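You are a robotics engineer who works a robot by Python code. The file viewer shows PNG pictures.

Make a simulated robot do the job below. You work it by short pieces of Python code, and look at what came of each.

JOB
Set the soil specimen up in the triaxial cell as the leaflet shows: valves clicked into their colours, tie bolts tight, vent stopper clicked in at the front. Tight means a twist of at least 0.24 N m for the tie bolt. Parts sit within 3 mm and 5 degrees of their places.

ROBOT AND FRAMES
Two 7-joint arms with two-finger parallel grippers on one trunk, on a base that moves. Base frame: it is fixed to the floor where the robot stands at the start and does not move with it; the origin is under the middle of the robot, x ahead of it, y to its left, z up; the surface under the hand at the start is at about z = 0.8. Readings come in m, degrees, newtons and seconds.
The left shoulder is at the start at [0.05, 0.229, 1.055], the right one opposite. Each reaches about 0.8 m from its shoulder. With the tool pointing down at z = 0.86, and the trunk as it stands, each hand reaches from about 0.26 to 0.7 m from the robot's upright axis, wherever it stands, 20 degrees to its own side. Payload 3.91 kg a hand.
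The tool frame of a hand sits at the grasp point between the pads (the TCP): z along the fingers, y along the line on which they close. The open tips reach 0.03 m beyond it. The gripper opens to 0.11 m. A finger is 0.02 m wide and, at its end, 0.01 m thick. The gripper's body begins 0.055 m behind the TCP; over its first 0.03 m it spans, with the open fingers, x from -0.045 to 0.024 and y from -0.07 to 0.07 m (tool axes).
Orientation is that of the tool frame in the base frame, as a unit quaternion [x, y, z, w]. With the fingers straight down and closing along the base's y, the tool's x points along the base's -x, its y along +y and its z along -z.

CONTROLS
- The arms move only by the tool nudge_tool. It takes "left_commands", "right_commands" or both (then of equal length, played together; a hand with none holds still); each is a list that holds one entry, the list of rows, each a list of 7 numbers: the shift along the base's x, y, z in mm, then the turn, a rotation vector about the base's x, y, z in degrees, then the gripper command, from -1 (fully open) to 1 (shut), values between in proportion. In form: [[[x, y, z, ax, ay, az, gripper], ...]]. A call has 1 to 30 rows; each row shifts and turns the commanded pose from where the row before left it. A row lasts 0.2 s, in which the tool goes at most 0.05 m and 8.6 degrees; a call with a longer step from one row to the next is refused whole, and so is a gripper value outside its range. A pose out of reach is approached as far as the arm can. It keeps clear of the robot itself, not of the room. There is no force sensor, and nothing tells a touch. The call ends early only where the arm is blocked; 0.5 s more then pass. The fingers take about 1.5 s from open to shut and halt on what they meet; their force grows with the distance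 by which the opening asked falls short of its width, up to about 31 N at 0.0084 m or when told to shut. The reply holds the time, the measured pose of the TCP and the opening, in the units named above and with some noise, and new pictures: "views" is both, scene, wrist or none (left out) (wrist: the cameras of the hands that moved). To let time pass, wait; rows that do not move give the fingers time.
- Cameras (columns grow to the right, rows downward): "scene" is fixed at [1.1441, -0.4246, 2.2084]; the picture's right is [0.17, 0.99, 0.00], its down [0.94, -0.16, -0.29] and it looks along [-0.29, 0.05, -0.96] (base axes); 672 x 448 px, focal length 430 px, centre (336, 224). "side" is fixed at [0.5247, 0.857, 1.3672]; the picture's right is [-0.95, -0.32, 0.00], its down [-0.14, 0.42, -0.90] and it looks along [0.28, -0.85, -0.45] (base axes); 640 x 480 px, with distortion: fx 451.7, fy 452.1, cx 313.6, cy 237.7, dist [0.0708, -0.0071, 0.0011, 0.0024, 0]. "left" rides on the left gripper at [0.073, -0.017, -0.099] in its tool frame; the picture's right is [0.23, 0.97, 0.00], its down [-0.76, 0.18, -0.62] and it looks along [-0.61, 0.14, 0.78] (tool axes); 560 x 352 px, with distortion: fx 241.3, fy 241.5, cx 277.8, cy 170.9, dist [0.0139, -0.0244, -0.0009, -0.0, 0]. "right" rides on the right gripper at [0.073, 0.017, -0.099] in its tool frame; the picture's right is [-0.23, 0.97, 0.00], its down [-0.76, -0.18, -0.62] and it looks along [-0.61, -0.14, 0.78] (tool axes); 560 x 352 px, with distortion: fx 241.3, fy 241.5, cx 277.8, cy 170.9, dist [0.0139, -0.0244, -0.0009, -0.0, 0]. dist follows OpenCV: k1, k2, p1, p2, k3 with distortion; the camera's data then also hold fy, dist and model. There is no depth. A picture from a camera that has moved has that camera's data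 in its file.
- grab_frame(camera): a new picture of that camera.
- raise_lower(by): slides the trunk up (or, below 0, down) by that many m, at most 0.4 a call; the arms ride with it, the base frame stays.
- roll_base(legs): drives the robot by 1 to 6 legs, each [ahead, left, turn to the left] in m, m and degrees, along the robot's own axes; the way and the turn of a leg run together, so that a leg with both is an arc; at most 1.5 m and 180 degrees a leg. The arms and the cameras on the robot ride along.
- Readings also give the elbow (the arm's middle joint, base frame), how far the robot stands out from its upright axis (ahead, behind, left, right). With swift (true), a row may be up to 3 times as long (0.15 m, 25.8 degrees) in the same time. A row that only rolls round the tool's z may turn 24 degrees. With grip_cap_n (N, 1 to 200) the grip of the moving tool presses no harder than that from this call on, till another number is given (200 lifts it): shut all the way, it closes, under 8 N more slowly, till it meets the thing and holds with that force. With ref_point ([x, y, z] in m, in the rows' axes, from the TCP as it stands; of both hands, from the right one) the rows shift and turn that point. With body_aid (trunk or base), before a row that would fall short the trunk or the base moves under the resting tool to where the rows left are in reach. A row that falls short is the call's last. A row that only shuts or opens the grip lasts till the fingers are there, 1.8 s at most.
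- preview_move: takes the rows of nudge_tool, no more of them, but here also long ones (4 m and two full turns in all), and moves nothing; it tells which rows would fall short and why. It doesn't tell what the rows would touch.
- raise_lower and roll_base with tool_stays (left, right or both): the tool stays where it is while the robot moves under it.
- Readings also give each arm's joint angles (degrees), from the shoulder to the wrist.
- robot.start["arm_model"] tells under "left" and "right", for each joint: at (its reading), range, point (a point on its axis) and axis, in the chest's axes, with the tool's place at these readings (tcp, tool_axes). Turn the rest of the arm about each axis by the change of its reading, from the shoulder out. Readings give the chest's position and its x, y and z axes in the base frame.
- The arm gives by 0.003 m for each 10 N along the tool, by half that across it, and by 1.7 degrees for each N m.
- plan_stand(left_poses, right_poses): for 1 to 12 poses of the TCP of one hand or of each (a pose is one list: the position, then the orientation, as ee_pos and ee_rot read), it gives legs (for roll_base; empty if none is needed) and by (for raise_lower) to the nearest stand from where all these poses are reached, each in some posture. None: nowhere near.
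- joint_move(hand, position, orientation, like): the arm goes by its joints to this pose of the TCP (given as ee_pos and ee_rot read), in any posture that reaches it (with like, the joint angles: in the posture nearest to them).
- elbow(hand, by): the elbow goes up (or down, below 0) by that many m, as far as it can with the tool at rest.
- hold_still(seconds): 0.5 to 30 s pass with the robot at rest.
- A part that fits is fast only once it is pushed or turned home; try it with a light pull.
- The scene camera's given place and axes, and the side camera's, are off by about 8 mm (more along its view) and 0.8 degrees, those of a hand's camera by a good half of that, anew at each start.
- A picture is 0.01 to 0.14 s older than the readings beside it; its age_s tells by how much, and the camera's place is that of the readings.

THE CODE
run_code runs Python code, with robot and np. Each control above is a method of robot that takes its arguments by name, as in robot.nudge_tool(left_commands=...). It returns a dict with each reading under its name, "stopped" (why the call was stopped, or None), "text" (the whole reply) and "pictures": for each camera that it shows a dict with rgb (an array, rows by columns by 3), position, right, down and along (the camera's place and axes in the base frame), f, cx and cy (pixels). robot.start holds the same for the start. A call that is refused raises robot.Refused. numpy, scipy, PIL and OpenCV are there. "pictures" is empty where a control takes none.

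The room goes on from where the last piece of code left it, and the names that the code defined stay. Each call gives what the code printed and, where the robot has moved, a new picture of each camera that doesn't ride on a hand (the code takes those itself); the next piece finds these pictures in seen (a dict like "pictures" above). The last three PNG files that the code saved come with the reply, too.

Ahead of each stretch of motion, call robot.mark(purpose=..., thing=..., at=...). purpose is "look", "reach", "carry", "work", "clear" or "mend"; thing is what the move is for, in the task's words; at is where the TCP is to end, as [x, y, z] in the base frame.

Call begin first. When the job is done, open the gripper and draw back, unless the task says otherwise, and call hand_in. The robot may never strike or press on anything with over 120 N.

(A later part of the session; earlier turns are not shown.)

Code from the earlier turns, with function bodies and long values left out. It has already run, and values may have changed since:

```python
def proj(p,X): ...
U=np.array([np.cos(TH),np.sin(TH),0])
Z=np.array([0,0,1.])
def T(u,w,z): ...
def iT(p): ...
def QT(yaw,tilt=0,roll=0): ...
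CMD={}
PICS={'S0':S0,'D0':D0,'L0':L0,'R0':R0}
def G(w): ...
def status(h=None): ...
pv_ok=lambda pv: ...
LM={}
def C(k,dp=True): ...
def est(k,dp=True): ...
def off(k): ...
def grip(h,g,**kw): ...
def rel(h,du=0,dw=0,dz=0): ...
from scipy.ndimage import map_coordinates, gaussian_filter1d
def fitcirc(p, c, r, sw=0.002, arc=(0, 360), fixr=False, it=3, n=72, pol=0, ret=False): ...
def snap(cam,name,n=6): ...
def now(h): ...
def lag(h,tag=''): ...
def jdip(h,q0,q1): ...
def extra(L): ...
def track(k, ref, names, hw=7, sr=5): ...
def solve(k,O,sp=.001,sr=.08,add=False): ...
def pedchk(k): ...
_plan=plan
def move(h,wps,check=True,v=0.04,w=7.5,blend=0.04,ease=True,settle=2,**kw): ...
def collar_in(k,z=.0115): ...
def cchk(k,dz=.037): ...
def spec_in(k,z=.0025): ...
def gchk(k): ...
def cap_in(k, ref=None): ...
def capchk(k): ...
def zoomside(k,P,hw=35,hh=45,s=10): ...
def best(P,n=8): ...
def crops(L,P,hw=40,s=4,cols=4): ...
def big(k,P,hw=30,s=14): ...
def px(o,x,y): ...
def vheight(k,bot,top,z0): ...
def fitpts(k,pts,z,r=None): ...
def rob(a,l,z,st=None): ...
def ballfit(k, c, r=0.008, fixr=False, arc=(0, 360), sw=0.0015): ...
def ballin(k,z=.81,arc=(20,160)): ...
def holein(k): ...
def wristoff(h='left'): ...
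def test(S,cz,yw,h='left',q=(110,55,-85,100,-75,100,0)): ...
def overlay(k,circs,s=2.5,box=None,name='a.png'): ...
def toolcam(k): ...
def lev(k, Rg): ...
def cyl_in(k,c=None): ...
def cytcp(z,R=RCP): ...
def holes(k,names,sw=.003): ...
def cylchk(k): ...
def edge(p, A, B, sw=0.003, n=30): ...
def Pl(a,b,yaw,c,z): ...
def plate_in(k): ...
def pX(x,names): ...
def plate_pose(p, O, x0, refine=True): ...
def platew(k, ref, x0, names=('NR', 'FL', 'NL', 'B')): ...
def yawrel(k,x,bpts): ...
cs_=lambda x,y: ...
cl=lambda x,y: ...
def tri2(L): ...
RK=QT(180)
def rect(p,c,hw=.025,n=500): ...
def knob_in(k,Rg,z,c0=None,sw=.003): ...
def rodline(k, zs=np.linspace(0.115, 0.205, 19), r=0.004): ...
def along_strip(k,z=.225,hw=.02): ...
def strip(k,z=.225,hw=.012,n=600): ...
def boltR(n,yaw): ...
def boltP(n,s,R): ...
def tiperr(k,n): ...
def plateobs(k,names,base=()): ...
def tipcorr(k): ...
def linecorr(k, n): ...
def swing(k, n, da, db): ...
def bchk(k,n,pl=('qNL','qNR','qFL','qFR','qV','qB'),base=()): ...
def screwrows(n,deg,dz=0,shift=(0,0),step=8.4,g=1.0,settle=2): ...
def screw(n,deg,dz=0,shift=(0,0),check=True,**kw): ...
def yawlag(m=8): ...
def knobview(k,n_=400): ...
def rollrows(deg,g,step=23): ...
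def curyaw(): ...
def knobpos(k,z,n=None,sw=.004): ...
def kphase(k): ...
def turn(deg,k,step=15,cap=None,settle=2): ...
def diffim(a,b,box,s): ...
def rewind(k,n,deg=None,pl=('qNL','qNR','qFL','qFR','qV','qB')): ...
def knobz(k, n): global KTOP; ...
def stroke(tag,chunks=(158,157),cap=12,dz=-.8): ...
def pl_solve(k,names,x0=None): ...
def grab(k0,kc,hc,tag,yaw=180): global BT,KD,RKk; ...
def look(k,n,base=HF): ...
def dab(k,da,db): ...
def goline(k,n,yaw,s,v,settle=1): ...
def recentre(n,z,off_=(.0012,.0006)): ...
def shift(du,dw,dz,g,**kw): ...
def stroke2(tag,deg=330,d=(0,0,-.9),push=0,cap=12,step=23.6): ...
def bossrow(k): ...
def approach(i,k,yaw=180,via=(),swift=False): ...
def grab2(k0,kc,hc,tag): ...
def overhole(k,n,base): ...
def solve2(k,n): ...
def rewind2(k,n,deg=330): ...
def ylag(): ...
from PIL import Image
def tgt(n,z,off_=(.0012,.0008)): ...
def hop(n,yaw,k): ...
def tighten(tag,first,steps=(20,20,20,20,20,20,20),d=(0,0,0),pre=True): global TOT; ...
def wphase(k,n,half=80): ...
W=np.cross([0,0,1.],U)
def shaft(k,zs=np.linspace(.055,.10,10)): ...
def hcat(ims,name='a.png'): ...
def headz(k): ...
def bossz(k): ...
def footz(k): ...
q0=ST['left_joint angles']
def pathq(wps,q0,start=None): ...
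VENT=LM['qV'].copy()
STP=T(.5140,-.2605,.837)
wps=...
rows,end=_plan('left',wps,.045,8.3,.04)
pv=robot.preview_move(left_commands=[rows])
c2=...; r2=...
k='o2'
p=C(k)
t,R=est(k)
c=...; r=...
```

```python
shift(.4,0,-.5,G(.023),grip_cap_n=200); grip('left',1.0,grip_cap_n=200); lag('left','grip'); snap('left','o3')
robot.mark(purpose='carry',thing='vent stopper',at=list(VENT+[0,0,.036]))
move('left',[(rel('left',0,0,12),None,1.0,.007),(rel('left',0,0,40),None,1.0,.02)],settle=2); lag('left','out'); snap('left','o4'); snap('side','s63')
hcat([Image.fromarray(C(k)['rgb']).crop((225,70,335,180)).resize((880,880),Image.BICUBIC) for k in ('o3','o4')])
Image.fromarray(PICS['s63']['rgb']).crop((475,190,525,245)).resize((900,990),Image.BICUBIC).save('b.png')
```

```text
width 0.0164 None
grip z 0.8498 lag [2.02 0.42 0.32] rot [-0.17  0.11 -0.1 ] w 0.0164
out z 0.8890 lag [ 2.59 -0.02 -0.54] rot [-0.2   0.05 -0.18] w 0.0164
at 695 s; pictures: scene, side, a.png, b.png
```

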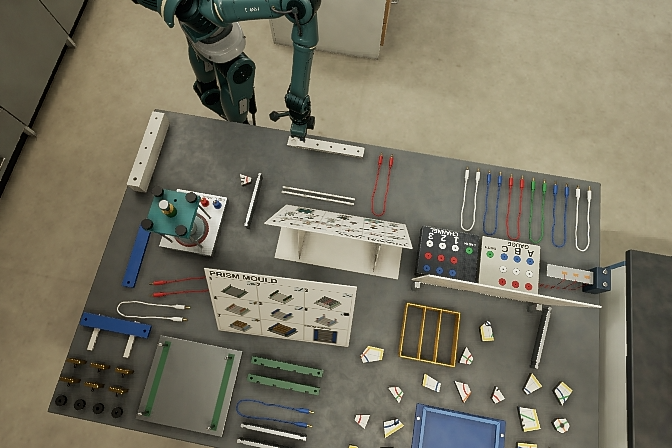

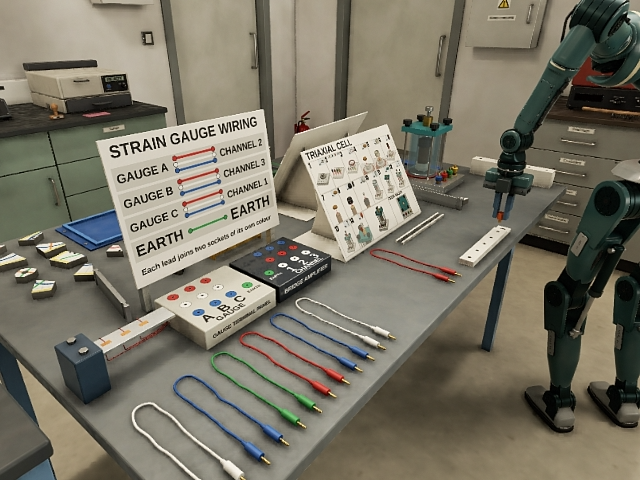

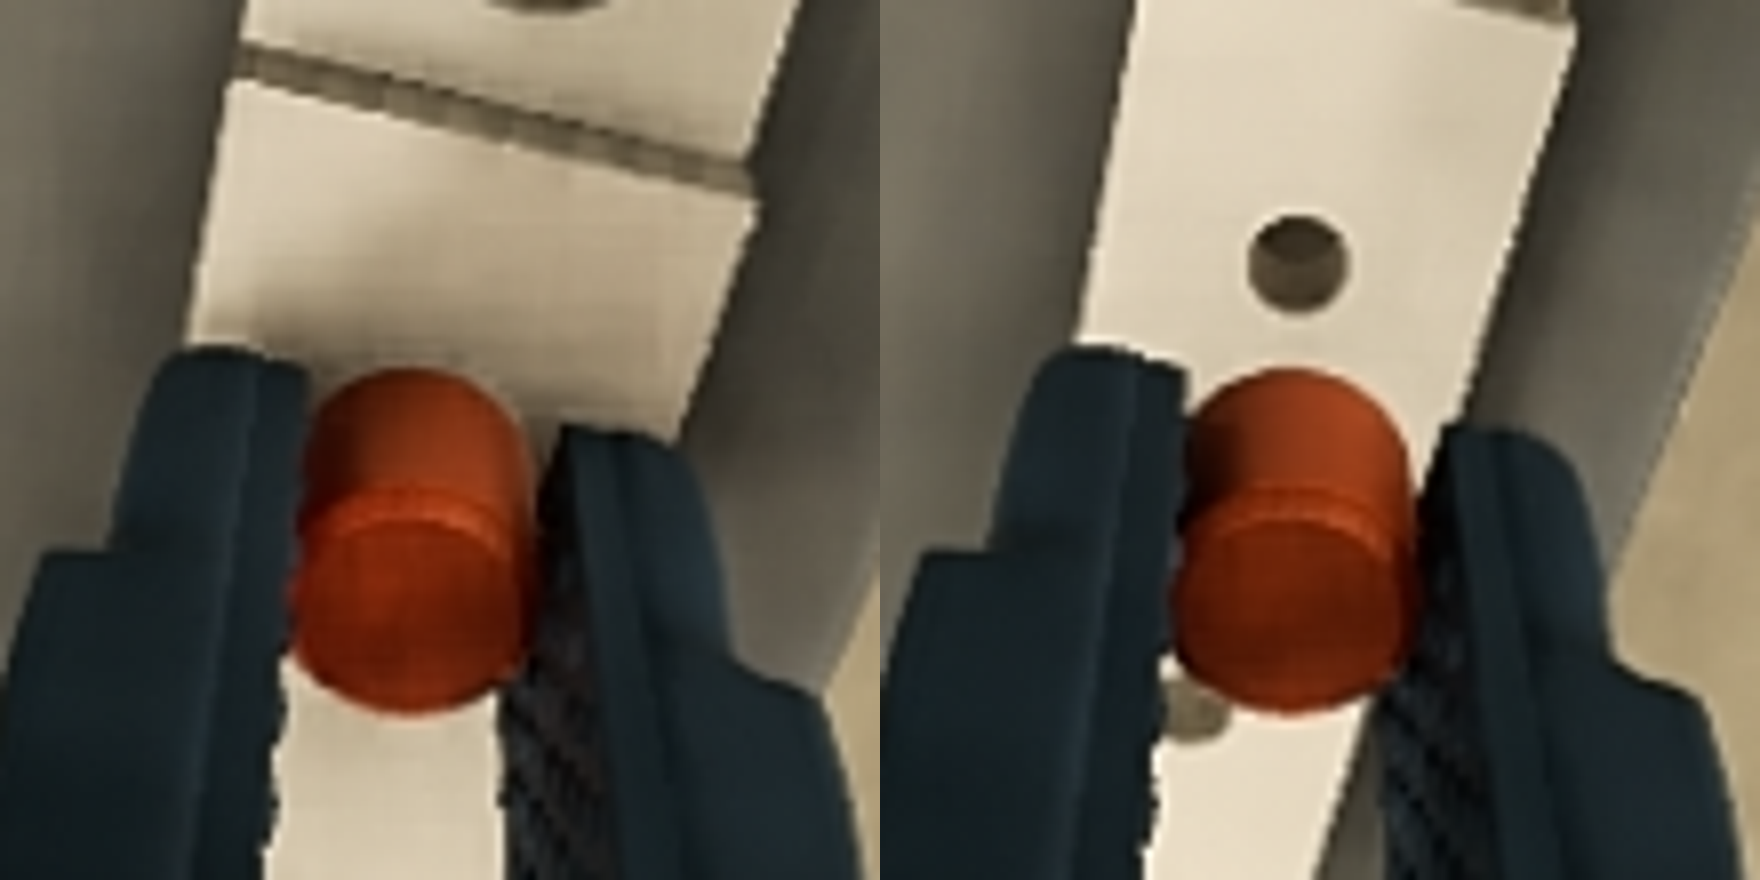

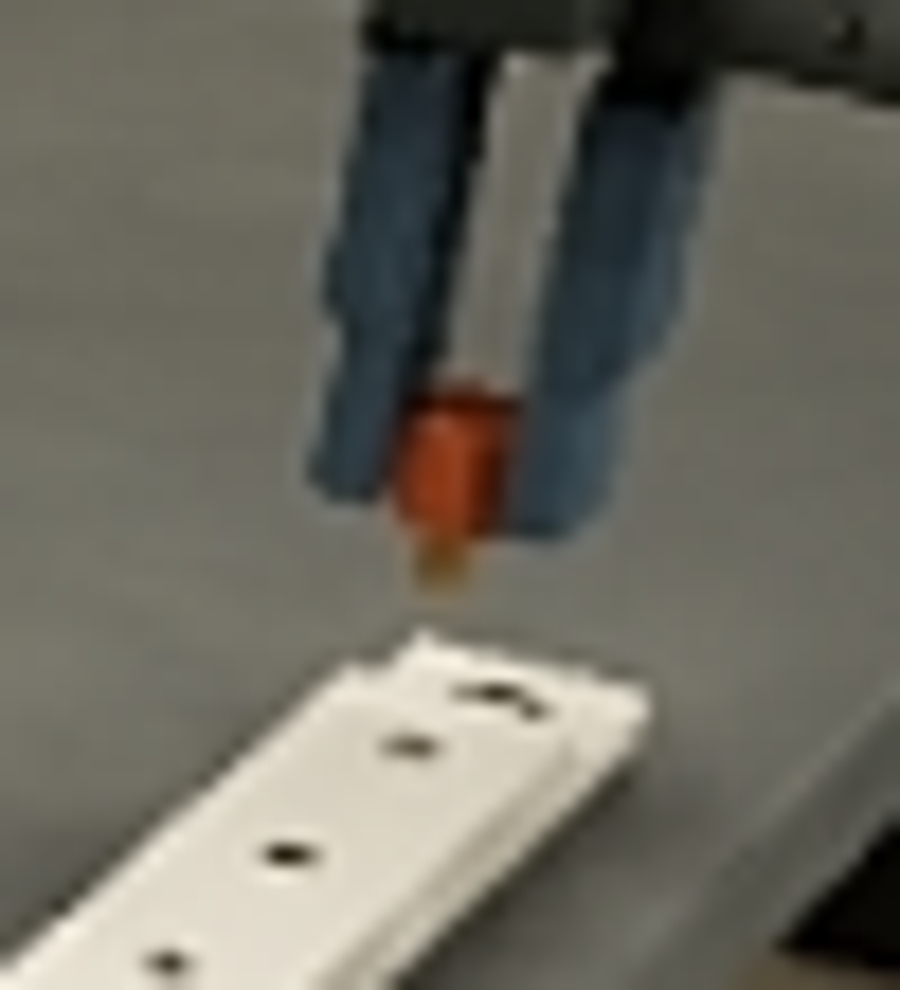

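```python
def stp(k,z=-.0357):
    p=lev(k,RK); c,r,q=fitcirc(p,[0,0,z],.009,sw=.003,arc=(-55,55),fixr=True); c2,r2,q2=fitcirc(p,[0,0,z+.0183],.009,sw=.003,arc=(125,235),fixr=True)
    print(' ',k,'foot',(iT(c)*1000).round(2),q,'top',(iT(c2)*1000).round(2),q2); return c,c2
for k in ('o2','o3','o4'): stp(k)
V0=np.r_[(VENT-T(.0015,.0008,0))[:2],0]
wps=[(T(.62,-.32,.97),QT(70),1.0),(T(.77,-.50,1.095),QT(25),1.0),(T(.845,-.567,1.10),QT(3),1.0,.035),(V0+[0,0,1.092],QT(0),1.0,.02),(V0+[0,0,1.076],QT(0),1.0,.015)]
move('left',wps,v=.042,w=8,settle=3); status(); snap('left','o5'); stp('o5')
Image.fromarray(C('o5')['rgb']).resize((1400,880),Image.LANCZOS).save('a.png')
```

```text
o2 foot [  0.23   0.55 -35.7 ] (0.06, 72) top [  0.81   0.52 -17.4 ] (0.09, 72)
  o3 foot [ -0.13  -0.2  -35.7 ] (0.06, 71) top [  0.24  -0.34 -17.4 ] (0.07, 71)
  o4 foot [ -0.14  -0.23 -35.7 ] (0.04, 72) top [  0.27  -0.32 -17.4 ] (0.1, 68)
left T [ 0.8694 -0.5699  1.0762] meas-cmd mm [1.7 1.5 0.2] rot [-0.02  0.11 -0.18] w 0.0164 q [  47.   82.  -44.   88.  -95.   94. -132.] elb [ 0.65 -0.36  1.25]
right T [ 0.3133 -1.0848  1.2484] meas-cmd mm [-0.5  0.   1.4] rot [ 0.    0.   -0.11] w 0.0319 q [116.  57. -88. 118. -66. 104.  20.] elb [ 0.04 -1.17  1.36]
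t 698.5 base [ 0.2102 -0.6759] -44.0 chest z 1.2755 stopped None
  o5 foot [ -0.17  -0.27 -35.7 ] (0.09, 72) top [ -0.44  -0.29 -17.4 ] (0.2, 42)
at 699 s; pictures: scene, side, a.png
```

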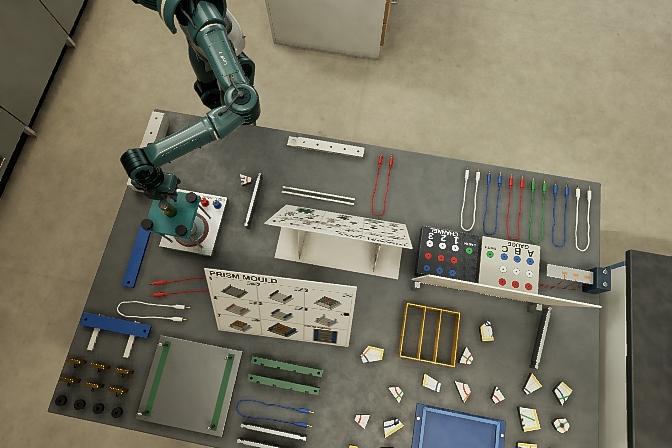

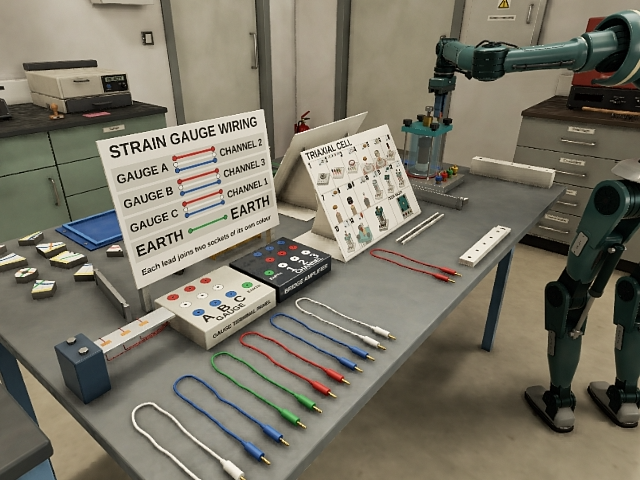

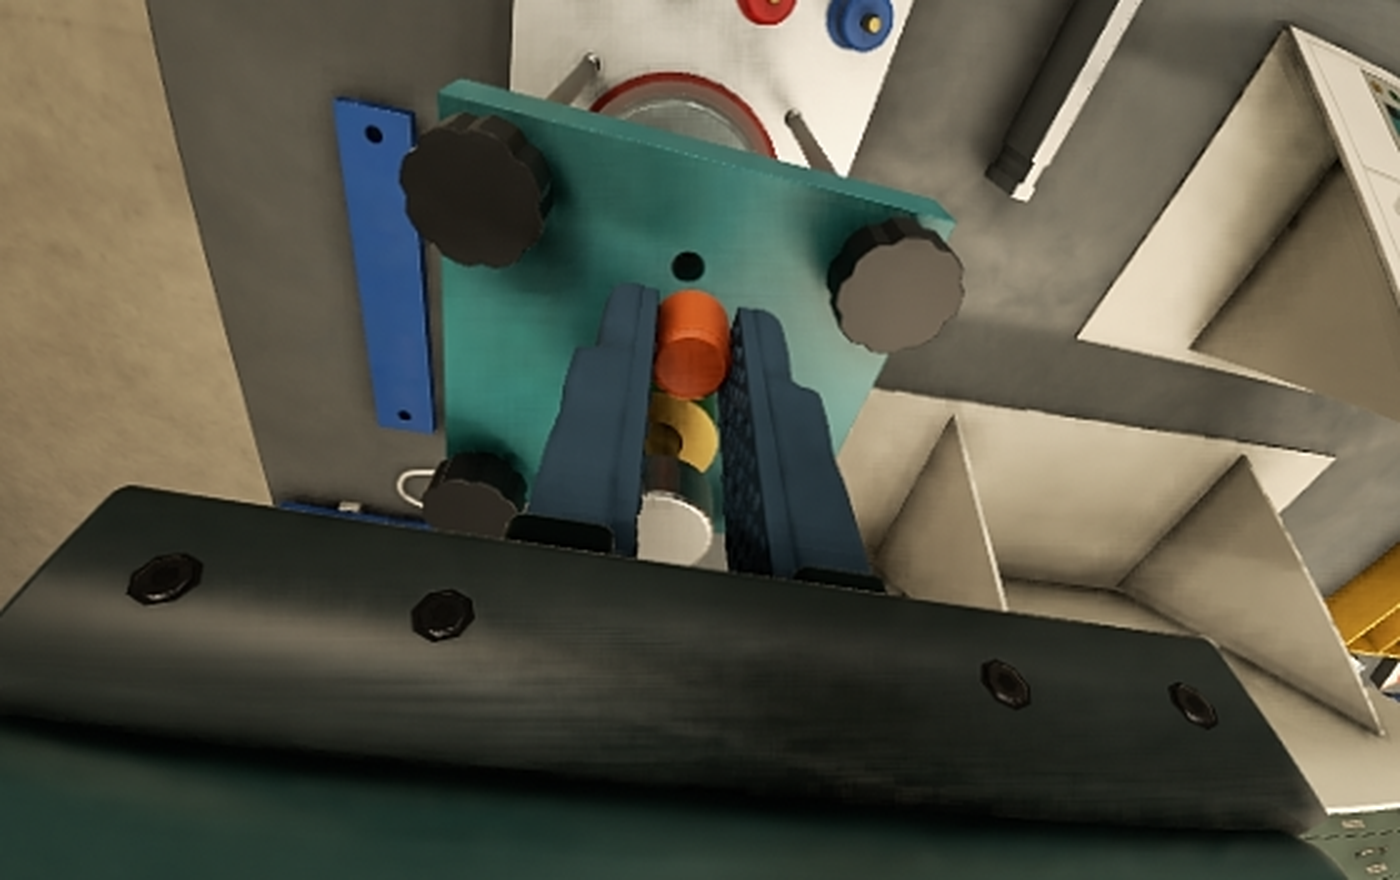

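```python
def edge(p,A,B,nrm,sw=.003,n=30):
    # offset of a straight edge along nrm from the line A-B
    P=A+np.linspace(0,1,n)[:,None]*(B-A); s=np.linspace(-sw,sw,61); uv=proj(p,(P[:,None]+s[None,:,None]*nrm).reshape(-1,3)).reshape(n,61,2); img=p['rgb'].astype(float)
    ok=(uv[:,30,0]>4)&(uv[:,30,0]<555)&(uv[:,30,1]>4)&(uv[:,30,1]<205)
    pr=np.stack([map_coordinates(img[...,i],[uv[...,1],uv[...,0]],order=3,mode='nearest') for i in range(3)],-1); g=np.linalg.norm(gaussian_filter1d(pr,2,axis=1,order=1),axis=-1); o=s[g[:,3:-3].argmax(1)+3][ok]
    return (np.median(o),np.median(abs(o-np.median(o))),ok.sum()) if ok.sum()>3 else (np.nan,np.nan,0)
PC=(LM['qNL']+LM['qNR']+LM['qFL']+LM['qFR'])/4; pu=LM['qFL']+LM['qFR']-LM['qNL']-LM['qNR']; pu/=np.linalg.norm(pu); pw=np.cross(Z,pu); print(iT(PC),iT(pu))
def pwidth(k,a=(-.028,.0),hw=.064,dc=np.zeros(3)):
    p=C(k); c=PC+dc
    l=edge(p,c+pw*hw+pu*a[0],c+pw*hw+pu*a[1],pw,.004); r=edge(p,c-pw*hw+pu*a[0],c-pw*hw+pu*a[1],-pw,.004)
    print(k,'left %.2f (%.2f,%d) right %.2f (%.2f,%d) width %.2f'%((hw+l[0])*1000,l[1]*1000,l[2],(hw+r[0])*1000,r[1]*1000,r[2],(2*hw+l[0]+r[0])*1000),'cam z %.4f'%C(k)['position'][2])
for k in ['t9','t10','r5','r6','r7','r83','r10']: pwidth(k,(-.025,.025))
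for i in range(4):
    k='o5%d'%i; snap('left',k); t,R=est(k); p=C(k); c,r,q=fitcirc(p,VENT,.0045,sw=.003,pol=1)
    pwidth(k,(-.02,.025),dc=c-VENT)
    kn=[fitcirc(p,np.r_[(LM['q'+n_]+c-VENT)[:2],1.033],.0158,sw=.003,arc=a,fixr=True)[0] for n_,a in (('NL',(-50,130)),('NR',(-130,50)))]
    print('   tcp',iT(t),'vent',iT(c),round(r*1000,2),q,'vent-tcp',(iT(c-t)*1000).round(2),'axis',(iT(R.apply([0,0,1]))*1000).round(1),'knob gap %.2f'%(np.linalg.norm(kn[0]-kn[1])*1000))
```

```text
[ 0.9072 -0.5708  1.0108] [ 1.     -0.0043  0.    ]
t9 left 65.33 (1.47,29) right 67.07 (0.00,24) width 132.40 cam z 1.1418
t10 left 66.47 (0.60,30) right 66.93 (0.13,21) width 133.40 cam z 1.1927
r5 left 66.13 (0.27,30) right 66.80 (0.13,30) width 132.93 cam z 1.2573
r6 left 67.27 (0.20,30) right 65.87 (0.13,30) width 133.13 cam z 1.2331
r7 left 67.00 (0.20,30) right 65.07 (0.13,30) width 132.07 cam z 1.1883
r83 left 66.80 (0.13,30) right 65.33 (0.13,30) width 132.13 cam z 1.1792
r10 left 66.80 (0.07,30) right 66.13 (0.13,30) width 132.93 cam z 1.1767
o50 left 66.27 (0.20,30) right 66.80 (0.13,30) width 133.07 cam z 1.1704
   tcp [ 0.8699 -0.5694  1.0767] vent [ 0.8687 -0.5701  1.0108] 4.53 (0.06, 67) vent-tcp [ -1.19  -0.71 -65.92] axis [   -3.     -0.1 -1000. ] knob gap 102.47
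o51 left 66.27 (0.27,30) right 66.80 (0.13,30) width 133.07 cam z 1.1704
   tcp [ 0.8699 -0.5694  1.0767] vent [ 0.8687 -0.5701  1.0108] 4.53 (0.07, 67) vent-tcp [ -1.19  -0.72 -65.92] axis [   -3.     -0.1 -1000. ] knob gap 102.47
o52 left 66.27 (0.20,30) right 66.80 (0.13,30) width 133.07 cam z 1.1704
   tcp [ 0.8699 -0.5694  1.0767] vent [ 0.8687 -0.5701  1.0108] 4.53 (0.06, 66) vent-tcp [ -1.2   -0.72 -65.92] axis [   -3.     -0.1 -1000. ] knob gap 102.48
o53 left 66.27 (0.20,30) right 66.80 (0.07,30) width 133.07 cam z 1.1704
   tcp [ 0.8699 -0.5694  1.0767] vent [ 0.8687 -0.5701  1.0108] 4.52 (0.07, 67) vent-tcp [ -1.2   -0.72 -65.92] axis [   -3.     -0.1 -1000. ] knob gap 102.48
at 699 s; pictures: none, as the robot has not moved
```

```python
def platefeat(k,d):
    # plate edges seen from the picture's camera shifted by d
    p=dict(C(k)); p['position']=np.array(p['position'])+d; c=PCV; hw=.0665
    l=edge(p,c+pw*hw-pu*.02,c+pw*hw+pu*.02,pw,.003,60)[0]; r=edge(p,c-pw*hw-pu*.02,c-pw*hw+pu*.02,-pw,.003,60)[0]
    kn=[fitcirc(p,KP[n_],.0158,sw=.003,arc=a,fixr=True)[0]-KP[n_] for n_,a in (('NL',(-50,130)),('NR',(-130,50)))]
    return np.r_[l,r,iT(kn[0])[:2],iT(kn[1])[:2]]
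VC=c.copy(); PCV=PC+VC-VENT; KP={'NL':kn[0].copy(),'NR':kn[1].copy()}
F0=platefeat('o53',np.zeros(3)); print(F0*1000)
def where(k):
    d=np.zeros(3); o=iT(np.array(C(k)['position']))
    for _ in range(3):
        f=platefeat(k,d)-F0
        J=[[0,1,-(iT(PCV)[1]+.0665-o[1])/(o[2]-1.0108)*-1],[0,-1,(o[1]-iT(PCV)[1]+.0665)/(o[2]-1.0108)]]
        for n_ in ('NL','NR'):
            q=iT(KP[n_]); J+=[[1,0,(q[0]-o[0])/(o[2]-q[2])],[0,1,(q[1]-o[1])/(o[2]-q[2])]]
        J=np.array(J); ok=~np.isnan(f); x=np.linalg.lstsq(J[ok],-f[ok],rcond=None)[0]; d=d+T(*x)
    t,R=est(k); t=t+d; m=stp(k)[0]; foot=t+(R*RK.inv()).apply(m); tip=foot+R.apply([0,0,.011])
    print(k,'res',((J@x+f)*1000).round(2),'corr',(iT(d)*1000).round(2),'foot-vent',(iT(foot-VC)*1000).round(2),'tip-vent',(iT(tip-VC)*1000).round(2),'tcp z-cmd %.2f'%((t[2]-CMD['left'][0][2])*1000)); return iT(tip-VC)*1000,t
e,t=where('o53')
move('left',[(rel('left',-1.3,-.9,-8),None,1.0,.008),(rel('left',-1.3,-.9,-16),None,1.0,.008)],settle=2); lag('left'); snap('left','o6'); e,t=where('o6')
Image.fromarray(C('o6')['rgb']).crop((150,20,410,200)).resize((1300,900),Image.BICUBIC).save('a.png')
```

```text
[-0.3  0.3 -0.  -0.   0.   0. ]
  o53 foot [ -0.17  -0.23 -35.7 ] (0.09, 72) top [ -0.45  -0.23 -17.4 ] (0.23, 42)
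o53 res [0. 0. 0. 0. 0. 0.] corr [0. 0. 0.] foot-vent [ 1.26  0.95 30.22] tip-vent [ 1.23  0.94 19.22] tcp z-cmd 0.68
 z 1.0602 lag [1.08 0.49 0.21] rot [ 0.1   0.09 -0.12] w 0.0164
  o6 foot [ -0.12  -0.19 -35.7 ] (0.05, 72) top [ -0.28  -0.37 -17.4 ] (0.13, 53)
o6 res [ 0.02 -0.    0.13 -0.02 -0.13  0.  ] corr [0.9  0.28 0.27] foot-vent [-0.25 -1.21 14.02] tip-vent [-0.27 -1.19  3.02] tcp z-cmd 0.48
at 700 s; pictures: scene, side, a.png
```

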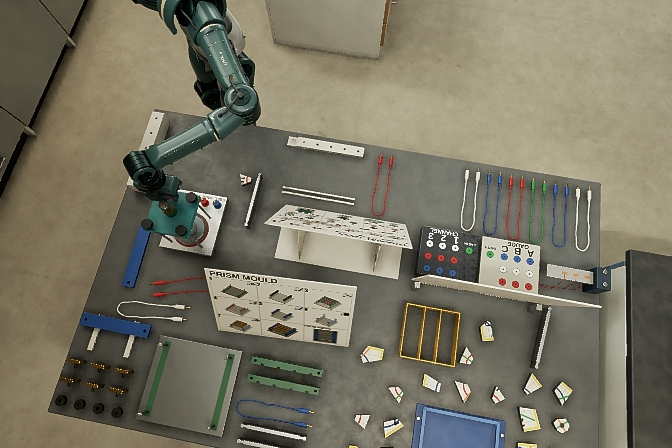

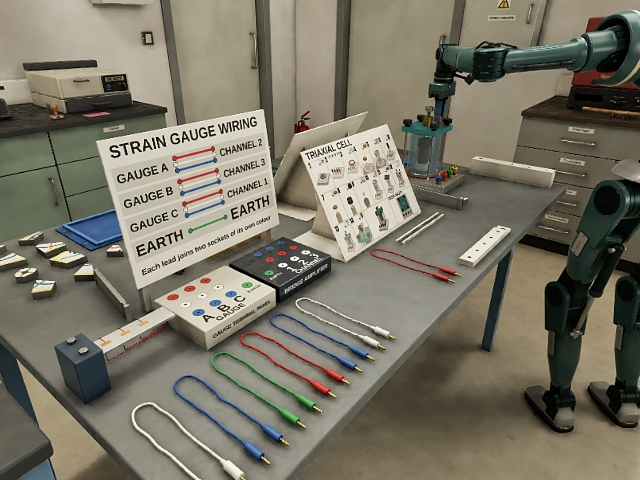

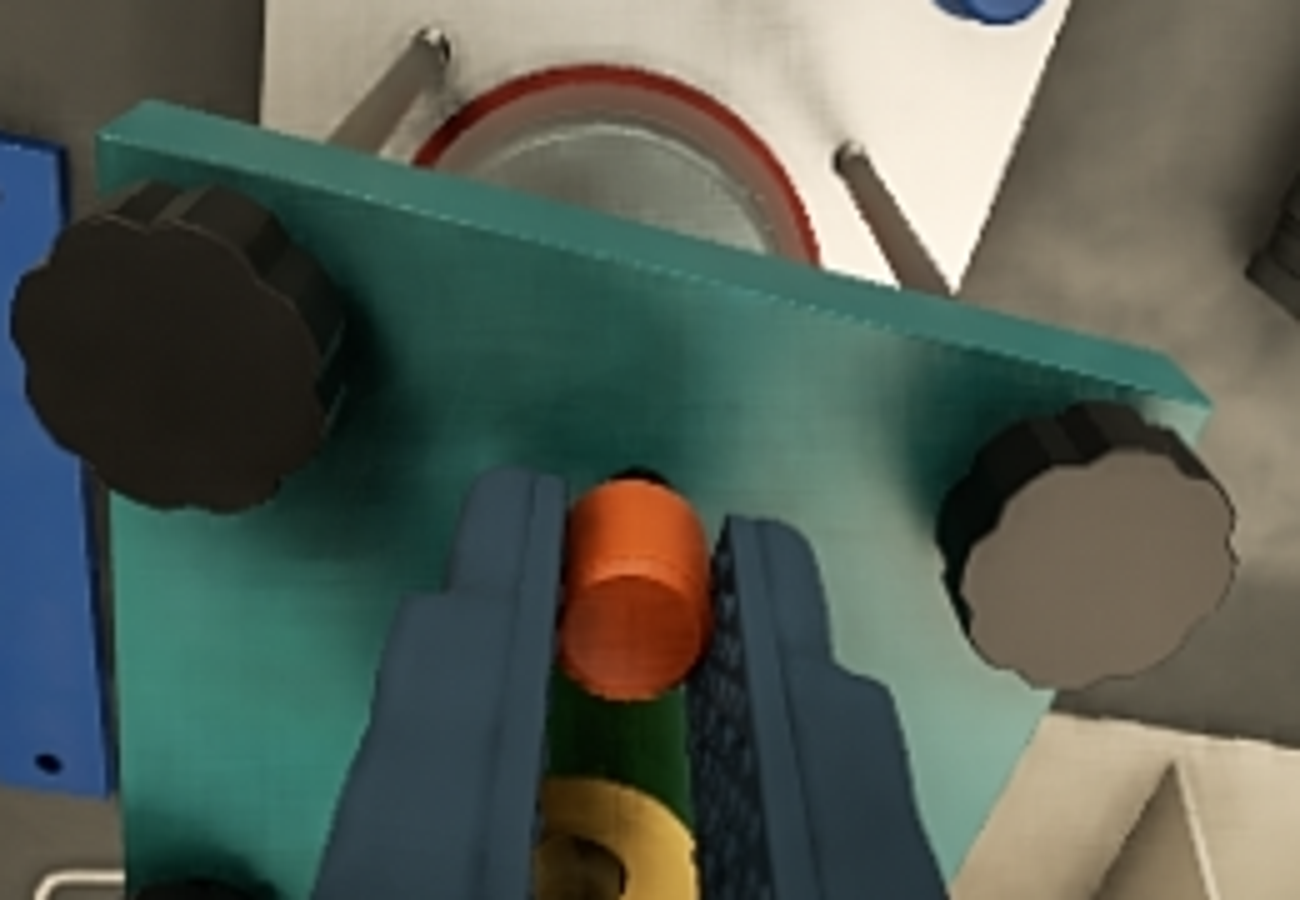

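```python
move('left',[(rel('left',.2,.9,-1.5),None,1.0,.003)],settle=1); snap('left','o7'); e,t=where('o7')
if np.hypot(e[0],e[1])<.75:
    move('left',[(rel('left',-e[0]*.6,-e[1]*.6,-6),None,1.0,.002)],settle=2); lag('left'); snap('left','o8'); e,t=where('o8')
```

```text
o7 foot [ -0.14  -0.22 -35.7 ] (0.03, 72) top [ -0.26  -0.26 -17.4 ] (0.11, 53)
o7 res [ 0.03  0.12  0.04 -0.04 -0.04  0.13] corr [ 0.44 -0.08  0.92] foot-vent [-0.24 -0.06 11.8 ] tip-vent [-0.26 -0.07  0.8 ] tcp z-cmd -0.24
 z 1.0549 lag [1.12 0.49 2.36] rot [ 0.06 -0.03 -0.05] w 0.0164
  o8 foot [ -0.12  -0.23 -35.7 ] (0.04, 72) top [ -0.25  -0.31 -17.4 ] (0.08, 59)
o8 res [ 0.1   0.02  0.13 -0.1  -0.13  0.02] corr [ 0.5   0.29 -0.03] foot-vent [-0.18 -0.25  8.37] tip-vent [-0.18 -0.23 -2.63] tcp z-cmd 2.33
at 702 s; pictures: scene, side
```

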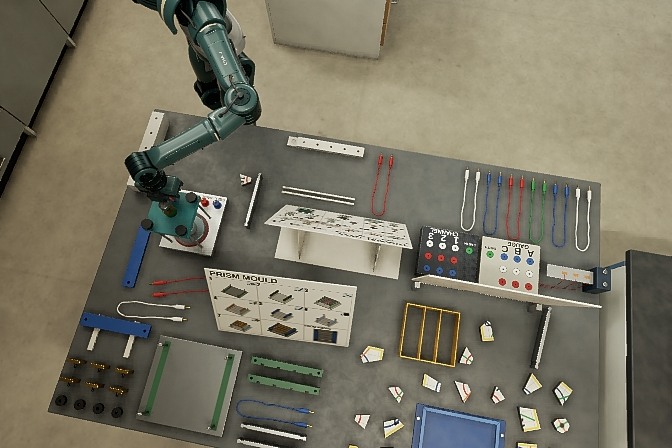

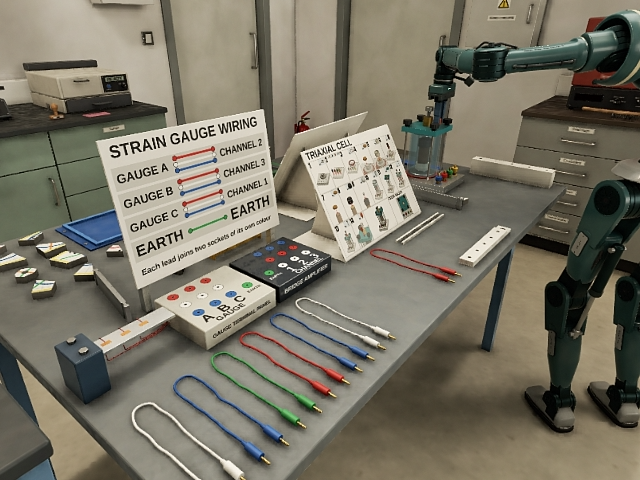

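```python
print(PICS['o8'].keys())
for k in ['sred','ired','jred','kred','sgrn','igrn','jgrn','kgrn','syel','iyel','jyel','kyel','c5','c6','c7','c8','o6','o7','o8']:
    p=PICS[k]
    try: print(k,p['cam'],'tcp',iT(est(k)[0]).round(4),'true-cmd',(iT(off(k))*1000).round(1))
    except Exception as ex: print(k,ex)
snap('side','s64')
hcat([Image.fromarray(PICS['s63']['rgb']).crop((490,205,510,228)).resize((800,920),Image.LANCZOS),Image.fromarray(PICS['s64']['rgb']).crop((420,105,455,145)).resize((805,920),Image.LANCZOS)])
a=PICS['s63']['rgb'].astype(int)
for y in range(209,227): print(y,' '.join('%3d,%3d,%3d'%tuple(a[y,x]) for x in range(497,503)))
```

```text
dict_keys(['position', 'right', 'down', 'along', 'f', 'cx', 'cy', 'fy', 'dist', 'model', 'age_s', 'rgb', 'cam', 'st', 'cmd', 'stand', 'raw_cmd', '_tcam'])
sred left tcp [ 0.8086 -0.5493  0.8902] true-cmd [ 0.3 -1.1 -1.2]
ired left tcp [ 0.8092 -0.5483  0.8798] true-cmd [ 1.4 -0.9  3.3]
jred left tcp [ 0.8068 -0.5484  0.8734] true-cmd [-1.  -1.   8.4]
kred left tcp [ 0.8079 -0.5477  0.8744] true-cmd [ 0.1 -0.4 -2.5]
sgrn left tcp [ 0.807  -0.593   0.8898] true-cmd [-0.3 -1.1 -0.7]
igrn left tcp [ 0.8063 -0.593   0.8752] true-cmd [-1.5 -1.9 -0.3]
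jgrn left tcp [ 0.8081 -0.5923  0.8692] true-cmd [ 0.3 -1.1  5.3]
kgrn left tcp [ 0.8081 -0.5923  0.8692] true-cmd [ 0.4 -1.1 -2. ]
syel left tcp [ 0.8076 -0.6346  0.8871] true-cmd [ 0.4  0.4 -1.2]
iyel left tcp [ 0.8079 -0.6368  0.8823] true-cmd [ 1.3 -0.  -0. ]
jyel left tcp [ 0.8067 -0.6374  0.8737] true-cmd [ 0.1 -0.7  8.2]
kyel left tcp [ 0.807  -0.6377  0.8733] true-cmd [ 0.4 -1.  -3.4]
c5 left tcp [ 0.8081 -0.5053  0.8785] true-cmd [-0.9 -0.9  2. ]
c6 left tcp [ 0.809  -0.5046  0.8739] true-cmd [-0.  -0.1  4.3]
c7 left tcp [ 0.8075 -0.5048  0.8727] true-cmd [-1.6 -0.3  6.1]
c8 left tcp [ 0.8085 -0.505   0.8735] true-cmd [-0.6 -0.5 -4.1]
o6 left tcp [ 0.8675 -0.5719  1.0602] true-cmd [1.1 0.5 0.2]
o7 left tcp [ 0.8679 -0.5703  1.0573] true-cmd [ 1.4  1.2 -1.2]
o8 left tcp [ 0.8678 -0.5709  1.0549] true-cmd [1.1 0.5 2.4]
209  29, 39, 43  10, 16, 17  41, 43, 39 104,102, 94 106,103, 92 102,100, 89
210  26, 34, 38  27, 28, 28  80, 75, 69 118,109, 99 113,103, 92 109,103, 92
211  26, 28, 30  36, 27, 23  78, 58, 48  87, 61, 48  88, 63, 49 117, 99, 87
212  24, 16, 16  35,  7,  0  68, 25,  9  65, 17,  0  66, 21,  4  58, 24, 10
213  45, 23, 19  96, 48, 32 138, 73, 49 118, 50, 25 100, 38, 15  83, 36, 20
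214  62, 28, 18 107, 44, 22 139, 61, 31 143, 65, 34 116, 48, 22  85, 36, 19
215  81, 38, 24 121, 50, 24 137, 54, 22 143, 62, 30 103, 36, 10  66, 22,  7
216  93, 43, 26 127, 51, 22 138, 54, 21 140, 61, 30  97, 33, 10  60, 22, 10
217  96, 45, 25 132, 56, 27 139, 56, 23 137, 59, 29  91, 30,  8  58, 24, 14
218 102, 58, 38 119, 53, 24 130, 54, 21 128, 56, 26  89, 34, 13  61, 32, 22
219 126, 98, 79 125, 78, 50 118, 59, 26 114, 57, 25  78, 35, 13  66, 45, 34
220 129,114, 96 108, 78, 50 100, 59, 23 110, 71, 37 124, 98, 74 122,109, 97
221 122,113, 96  96, 76, 48 100, 72, 36 106, 81, 48 122,107, 85 118,112, 99
222 123,116,100 109, 95, 71 114, 95, 65 115, 99, 72 119,110, 92 116,113,100
223 122,117,104 125,117,100 126,116, 95 123,114, 96 119,114,100 116,115,103
224 113,110, 98 116,112, 98 115,110, 95 115,111, 97 114,111, 98 113,111,100
225 119,116,103 195,190,176 149,144,130 120,116,102 112,108, 95 113,110, 98
226 208,204,189 241,236,220 240,234,218 238,232,217 196,191,176 186,181,166
at 702 s; pictures: a.png
```

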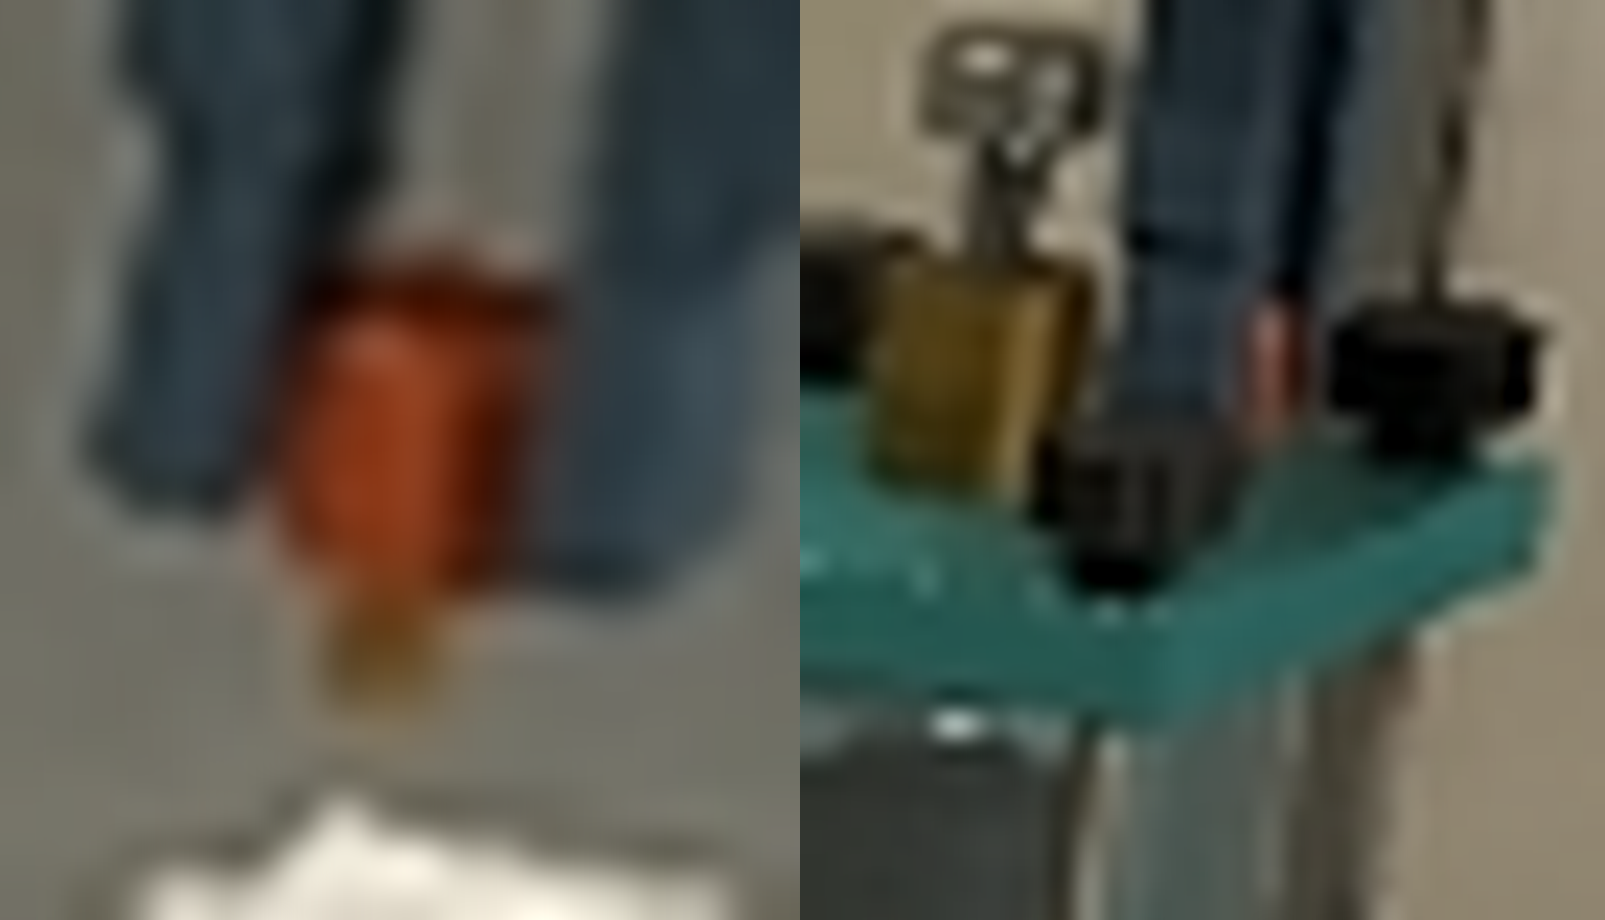

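```python
robot.mark(purpose='work',thing='vent stopper',at=list(VC+[0,0,.0357]))
move('left',[(rel('left',.1,.15,-5),None,1.0,.0025)],settle=2); lag('left'); snap('left','o9'); e,t=where('o9')
```

```text
z 1.0542 lag [0.11 1.07 6.7 ] rot [-0.13 -0.11 -0.09] w 0.0164
  o9 foot [ -0.12  -0.24 -35.7 ] (0.04, 72) top [ -0.27  -0.24 -17.4 ] (0.1, 59)
o9 res [-0.    0.04  0.21 -0.   -0.21  0.04] corr [ 1.29 -0.4   0.55] foot-vent [-0.25 -0.31  8.29] tip-vent [-0.23 -0.34 -2.71] tcp z-cmd 7.25
at 703 s; pictures: scene, side
```

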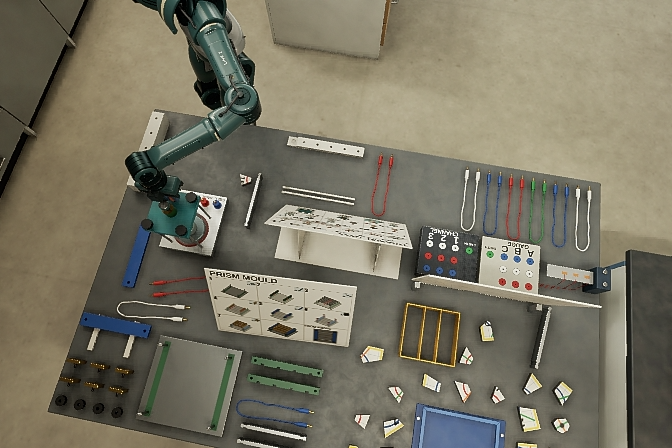

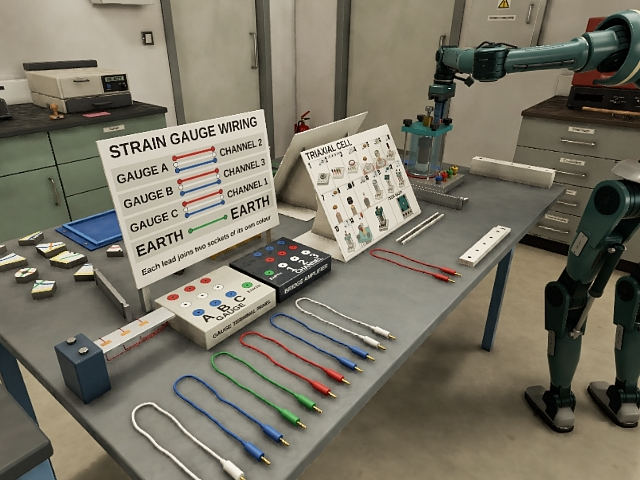

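```python
def rackm(k,z):
    p=C(k); out={}
    for nm,w in (('h0',-.2595),('h1',-.2095),('h2',-.1595)):
        try:
            c_,r_,q=fitcirc(p,T(.514,w,z),.0045,sw=.003,pol=1)
            if q[1]>50 and abs(r_-.0045)<.0005: out[nm]=c_; out[nm+'r']=r_
        except Exception: pass
    a=edge(p,T(.531,-.278,z),T(.531,-.268,z),U,.004,40); b=edge(p,T(.496,-.278,z),T(.496,-.268,z),-U,.004,40)
    en=edge(p,T(.502,-.285,z),T(.525,-.285,z),-W,.004,40)
    out['wid']=.035+a[0]+b[0]; out['end']=-.285-en[0]; out['mid']=(.531+a[0]+.496-b[0])/2
    t,R=est(k)
    print(k,'tcp-z %.1f'%((t[2]-z)*1000),{n_:(iT(v)[:2]*1000).round(2).tolist() if np.ndim(v) else round(v*1000,2) for n_,v in out.items()},[round(x[1]*1000,2) for x in (a,b,en)], 'end-h1 %.2f'%((iT(out['h1'])[1]-out['end'])*1000) if 'h1' in out else '')
for k in ('o1','o2','o3','o4'): rackm(k,.815)
for k in ('o3','o4','o53','o8'):
    p=lev(k,RK)
    c_,r_,q=fitcirc(p,[0,0,-.0357],.009,sw=.002,arc=(-60,80)); print(k,'foot free',(iT(c_)*1000).round(2),round(r_*1000,2),q)
hcat([strip(k,z,hw=.014) for k,z in (('o4',.0357),('o6',.0497),('o8',.044))])
Image.fromarray(C('o3')['rgb']).resize((1120,704),Image.LANCZOS).save('b.png')
```

```text
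o1 tcp-z 75.2 {'h1': [514.12, -208.81], 'h1r': np.float64(4.39), 'h2': [514.7, -158.46], 'h2r': np.float64(4.47), 'wid': np.float64(36.6), 'end': np.float64(-284.73), 'mid': np.float64(513.23)} [np.float64(0.0), np.float64(0.13), np.float64(0.13)] end-h1 75.93
o2 tcp-z 35.3 {'h1': [514.27, -210.51], 'h1r': np.float64(4.58), 'wid': np.float64(36.33), 'end': np.float64(-285.93), 'mid': np.float64(513.37)} [np.float64(0.0), np.float64(0.07), np.float64(0.13)] end-h1 75.42
o3 tcp-z 34.8 {'h1': [514.78, -210.37], 'h1r': np.float64(4.52), 'wid': np.float64(36.33), 'end': np.float64(-285.93), 'mid': np.float64(514.03)} [np.float64(0.0), np.float64(0.0), np.float64(0.13)] end-h1 75.56
o4 tcp-z 74.0 {'h0': [514.39, -260.91], 'h0r': np.float64(4.59), 'wid': np.float64(36.47), 'end': np.float64(-286.07), 'mid': np.float64(514.23)} [np.float64(0.13), np.float64(0.13), np.float64(0.13)] 
o3 foot free [  0.48  -0.23 -35.7 ] 8.48 (0.05, 67)
o4 foot free [ -0.    -0.25 -35.7 ] 8.88 (0.04, 69)
o53 foot free [  0.14  -0.24 -35.7 ] 8.73 (0.09, 69)
o8 foot free [ -0.13  -0.23 -35.7 ] 9.02 (0.05, 68)
at 703 s; pictures: a.png, b.png
```

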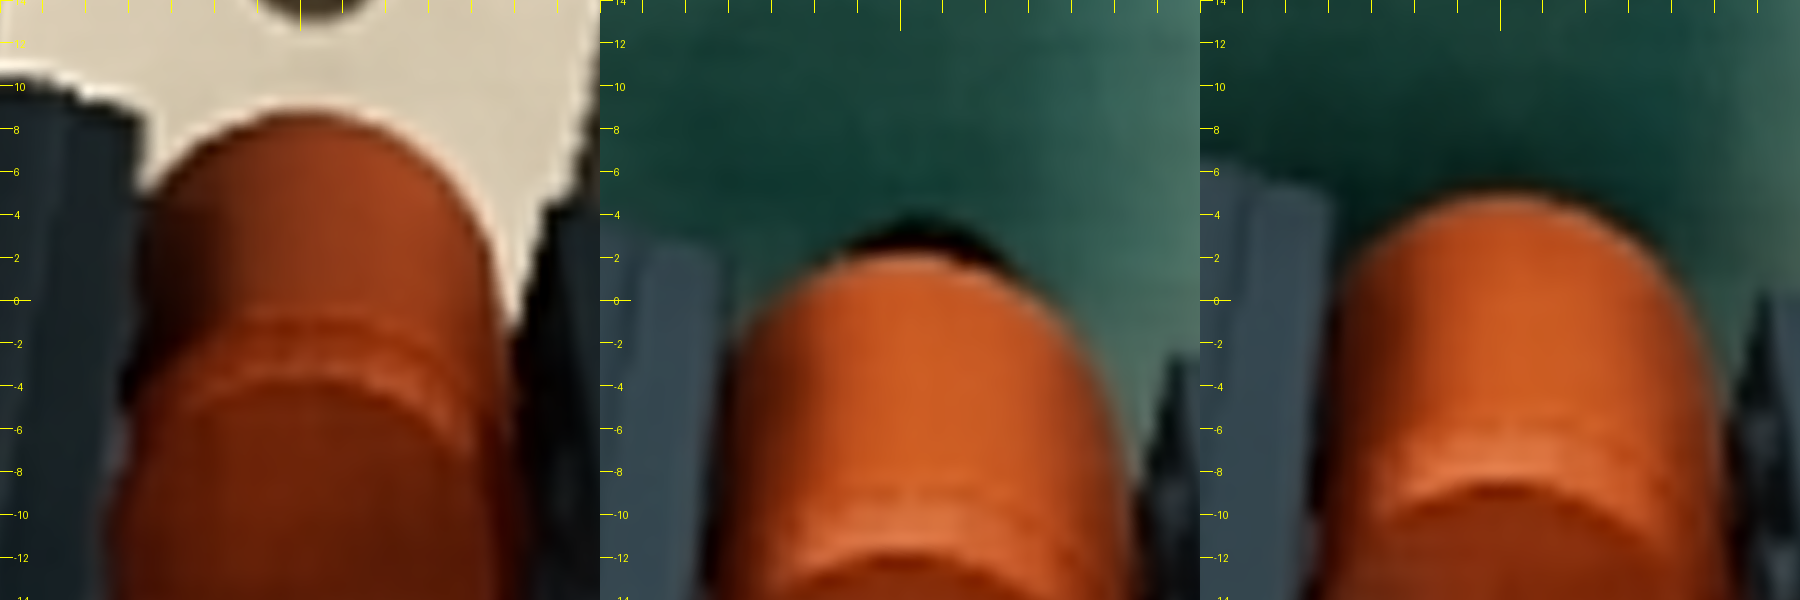

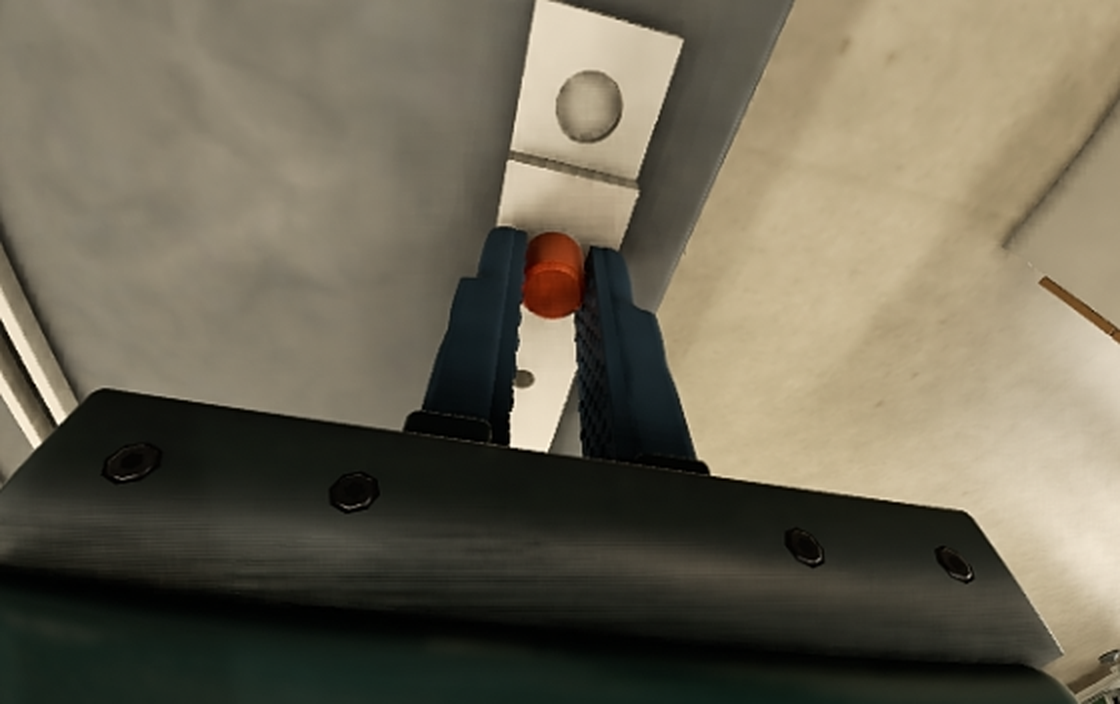

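```python
_stp=stp
def stp(k,z=-.0346): return _stp(k,z)
move('left',[(rel('left',.2,.1,5.5),None,1.0,.003),(rel('left',1.0,.45,5.5),None,1.0,.0004)],settle=2,blend=0); lag('left'); snap('left','o10'); e,t=where('o10')
```

```text
z 1.0549 lag [-0.89  0.63  1.86] rot [-0.11  0.08 -0.12] w 0.0164
  o10 foot [  0.39  -0.11 -34.6 ] (0.04, 72) top [  0.56  -0.08 -16.3 ] (0.1, 53)
o10 res [ 0.07  0.01  0.11 -0.07 -0.11  0.02] corr [ 2.01 -0.32 -0.02] foot-vent [-0.16 -0.34  9.48] tip-vent [-0.17 -0.36 -1.52] tcp z-cmd 1.85
at 705 s; pictures: scene, side
```

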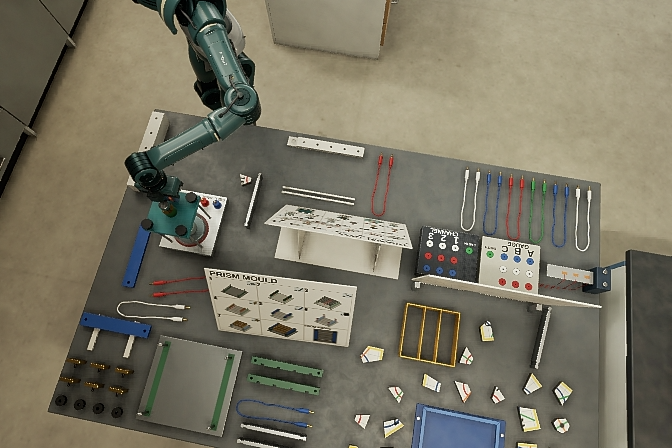

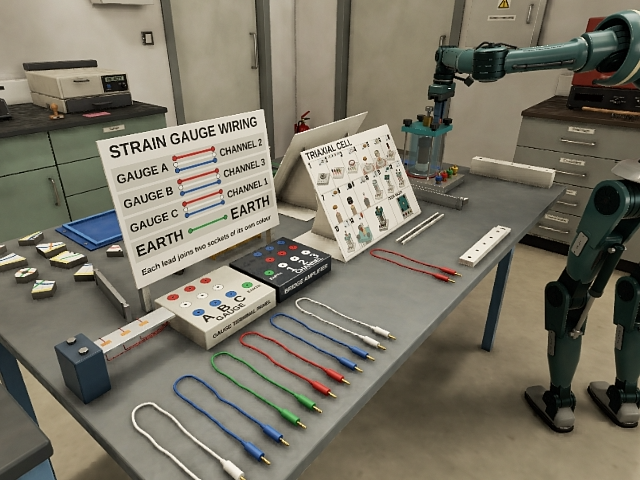

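```python
move('left',[(rel('left',.15,.8,0),None,1.0,.0004)],settle=2,blend=0); lag('left'); snap('left','o11'); e,t=where('o11')
```

```text
z 1.0549 lag [-0.78  0.09  1.86] rot [-0.07  0.02 -0.1 ] w 0.0164
  o11 foot [  0.38  -0.1  -34.6 ] (0.04, 72) top [  0.54  -0.09 -16.3 ] (0.09, 53)
o11 res [ 0.1   0.04  0.01 -0.11 -0.01  0.05] corr [ 2.01 -0.25  0.1 ] foot-vent [0.14 0.01 9.6 ] tip-vent [ 0.14 -0.01 -1.4 ] tcp z-cmd 1.96
at 706 s; pictures: scene, side
```

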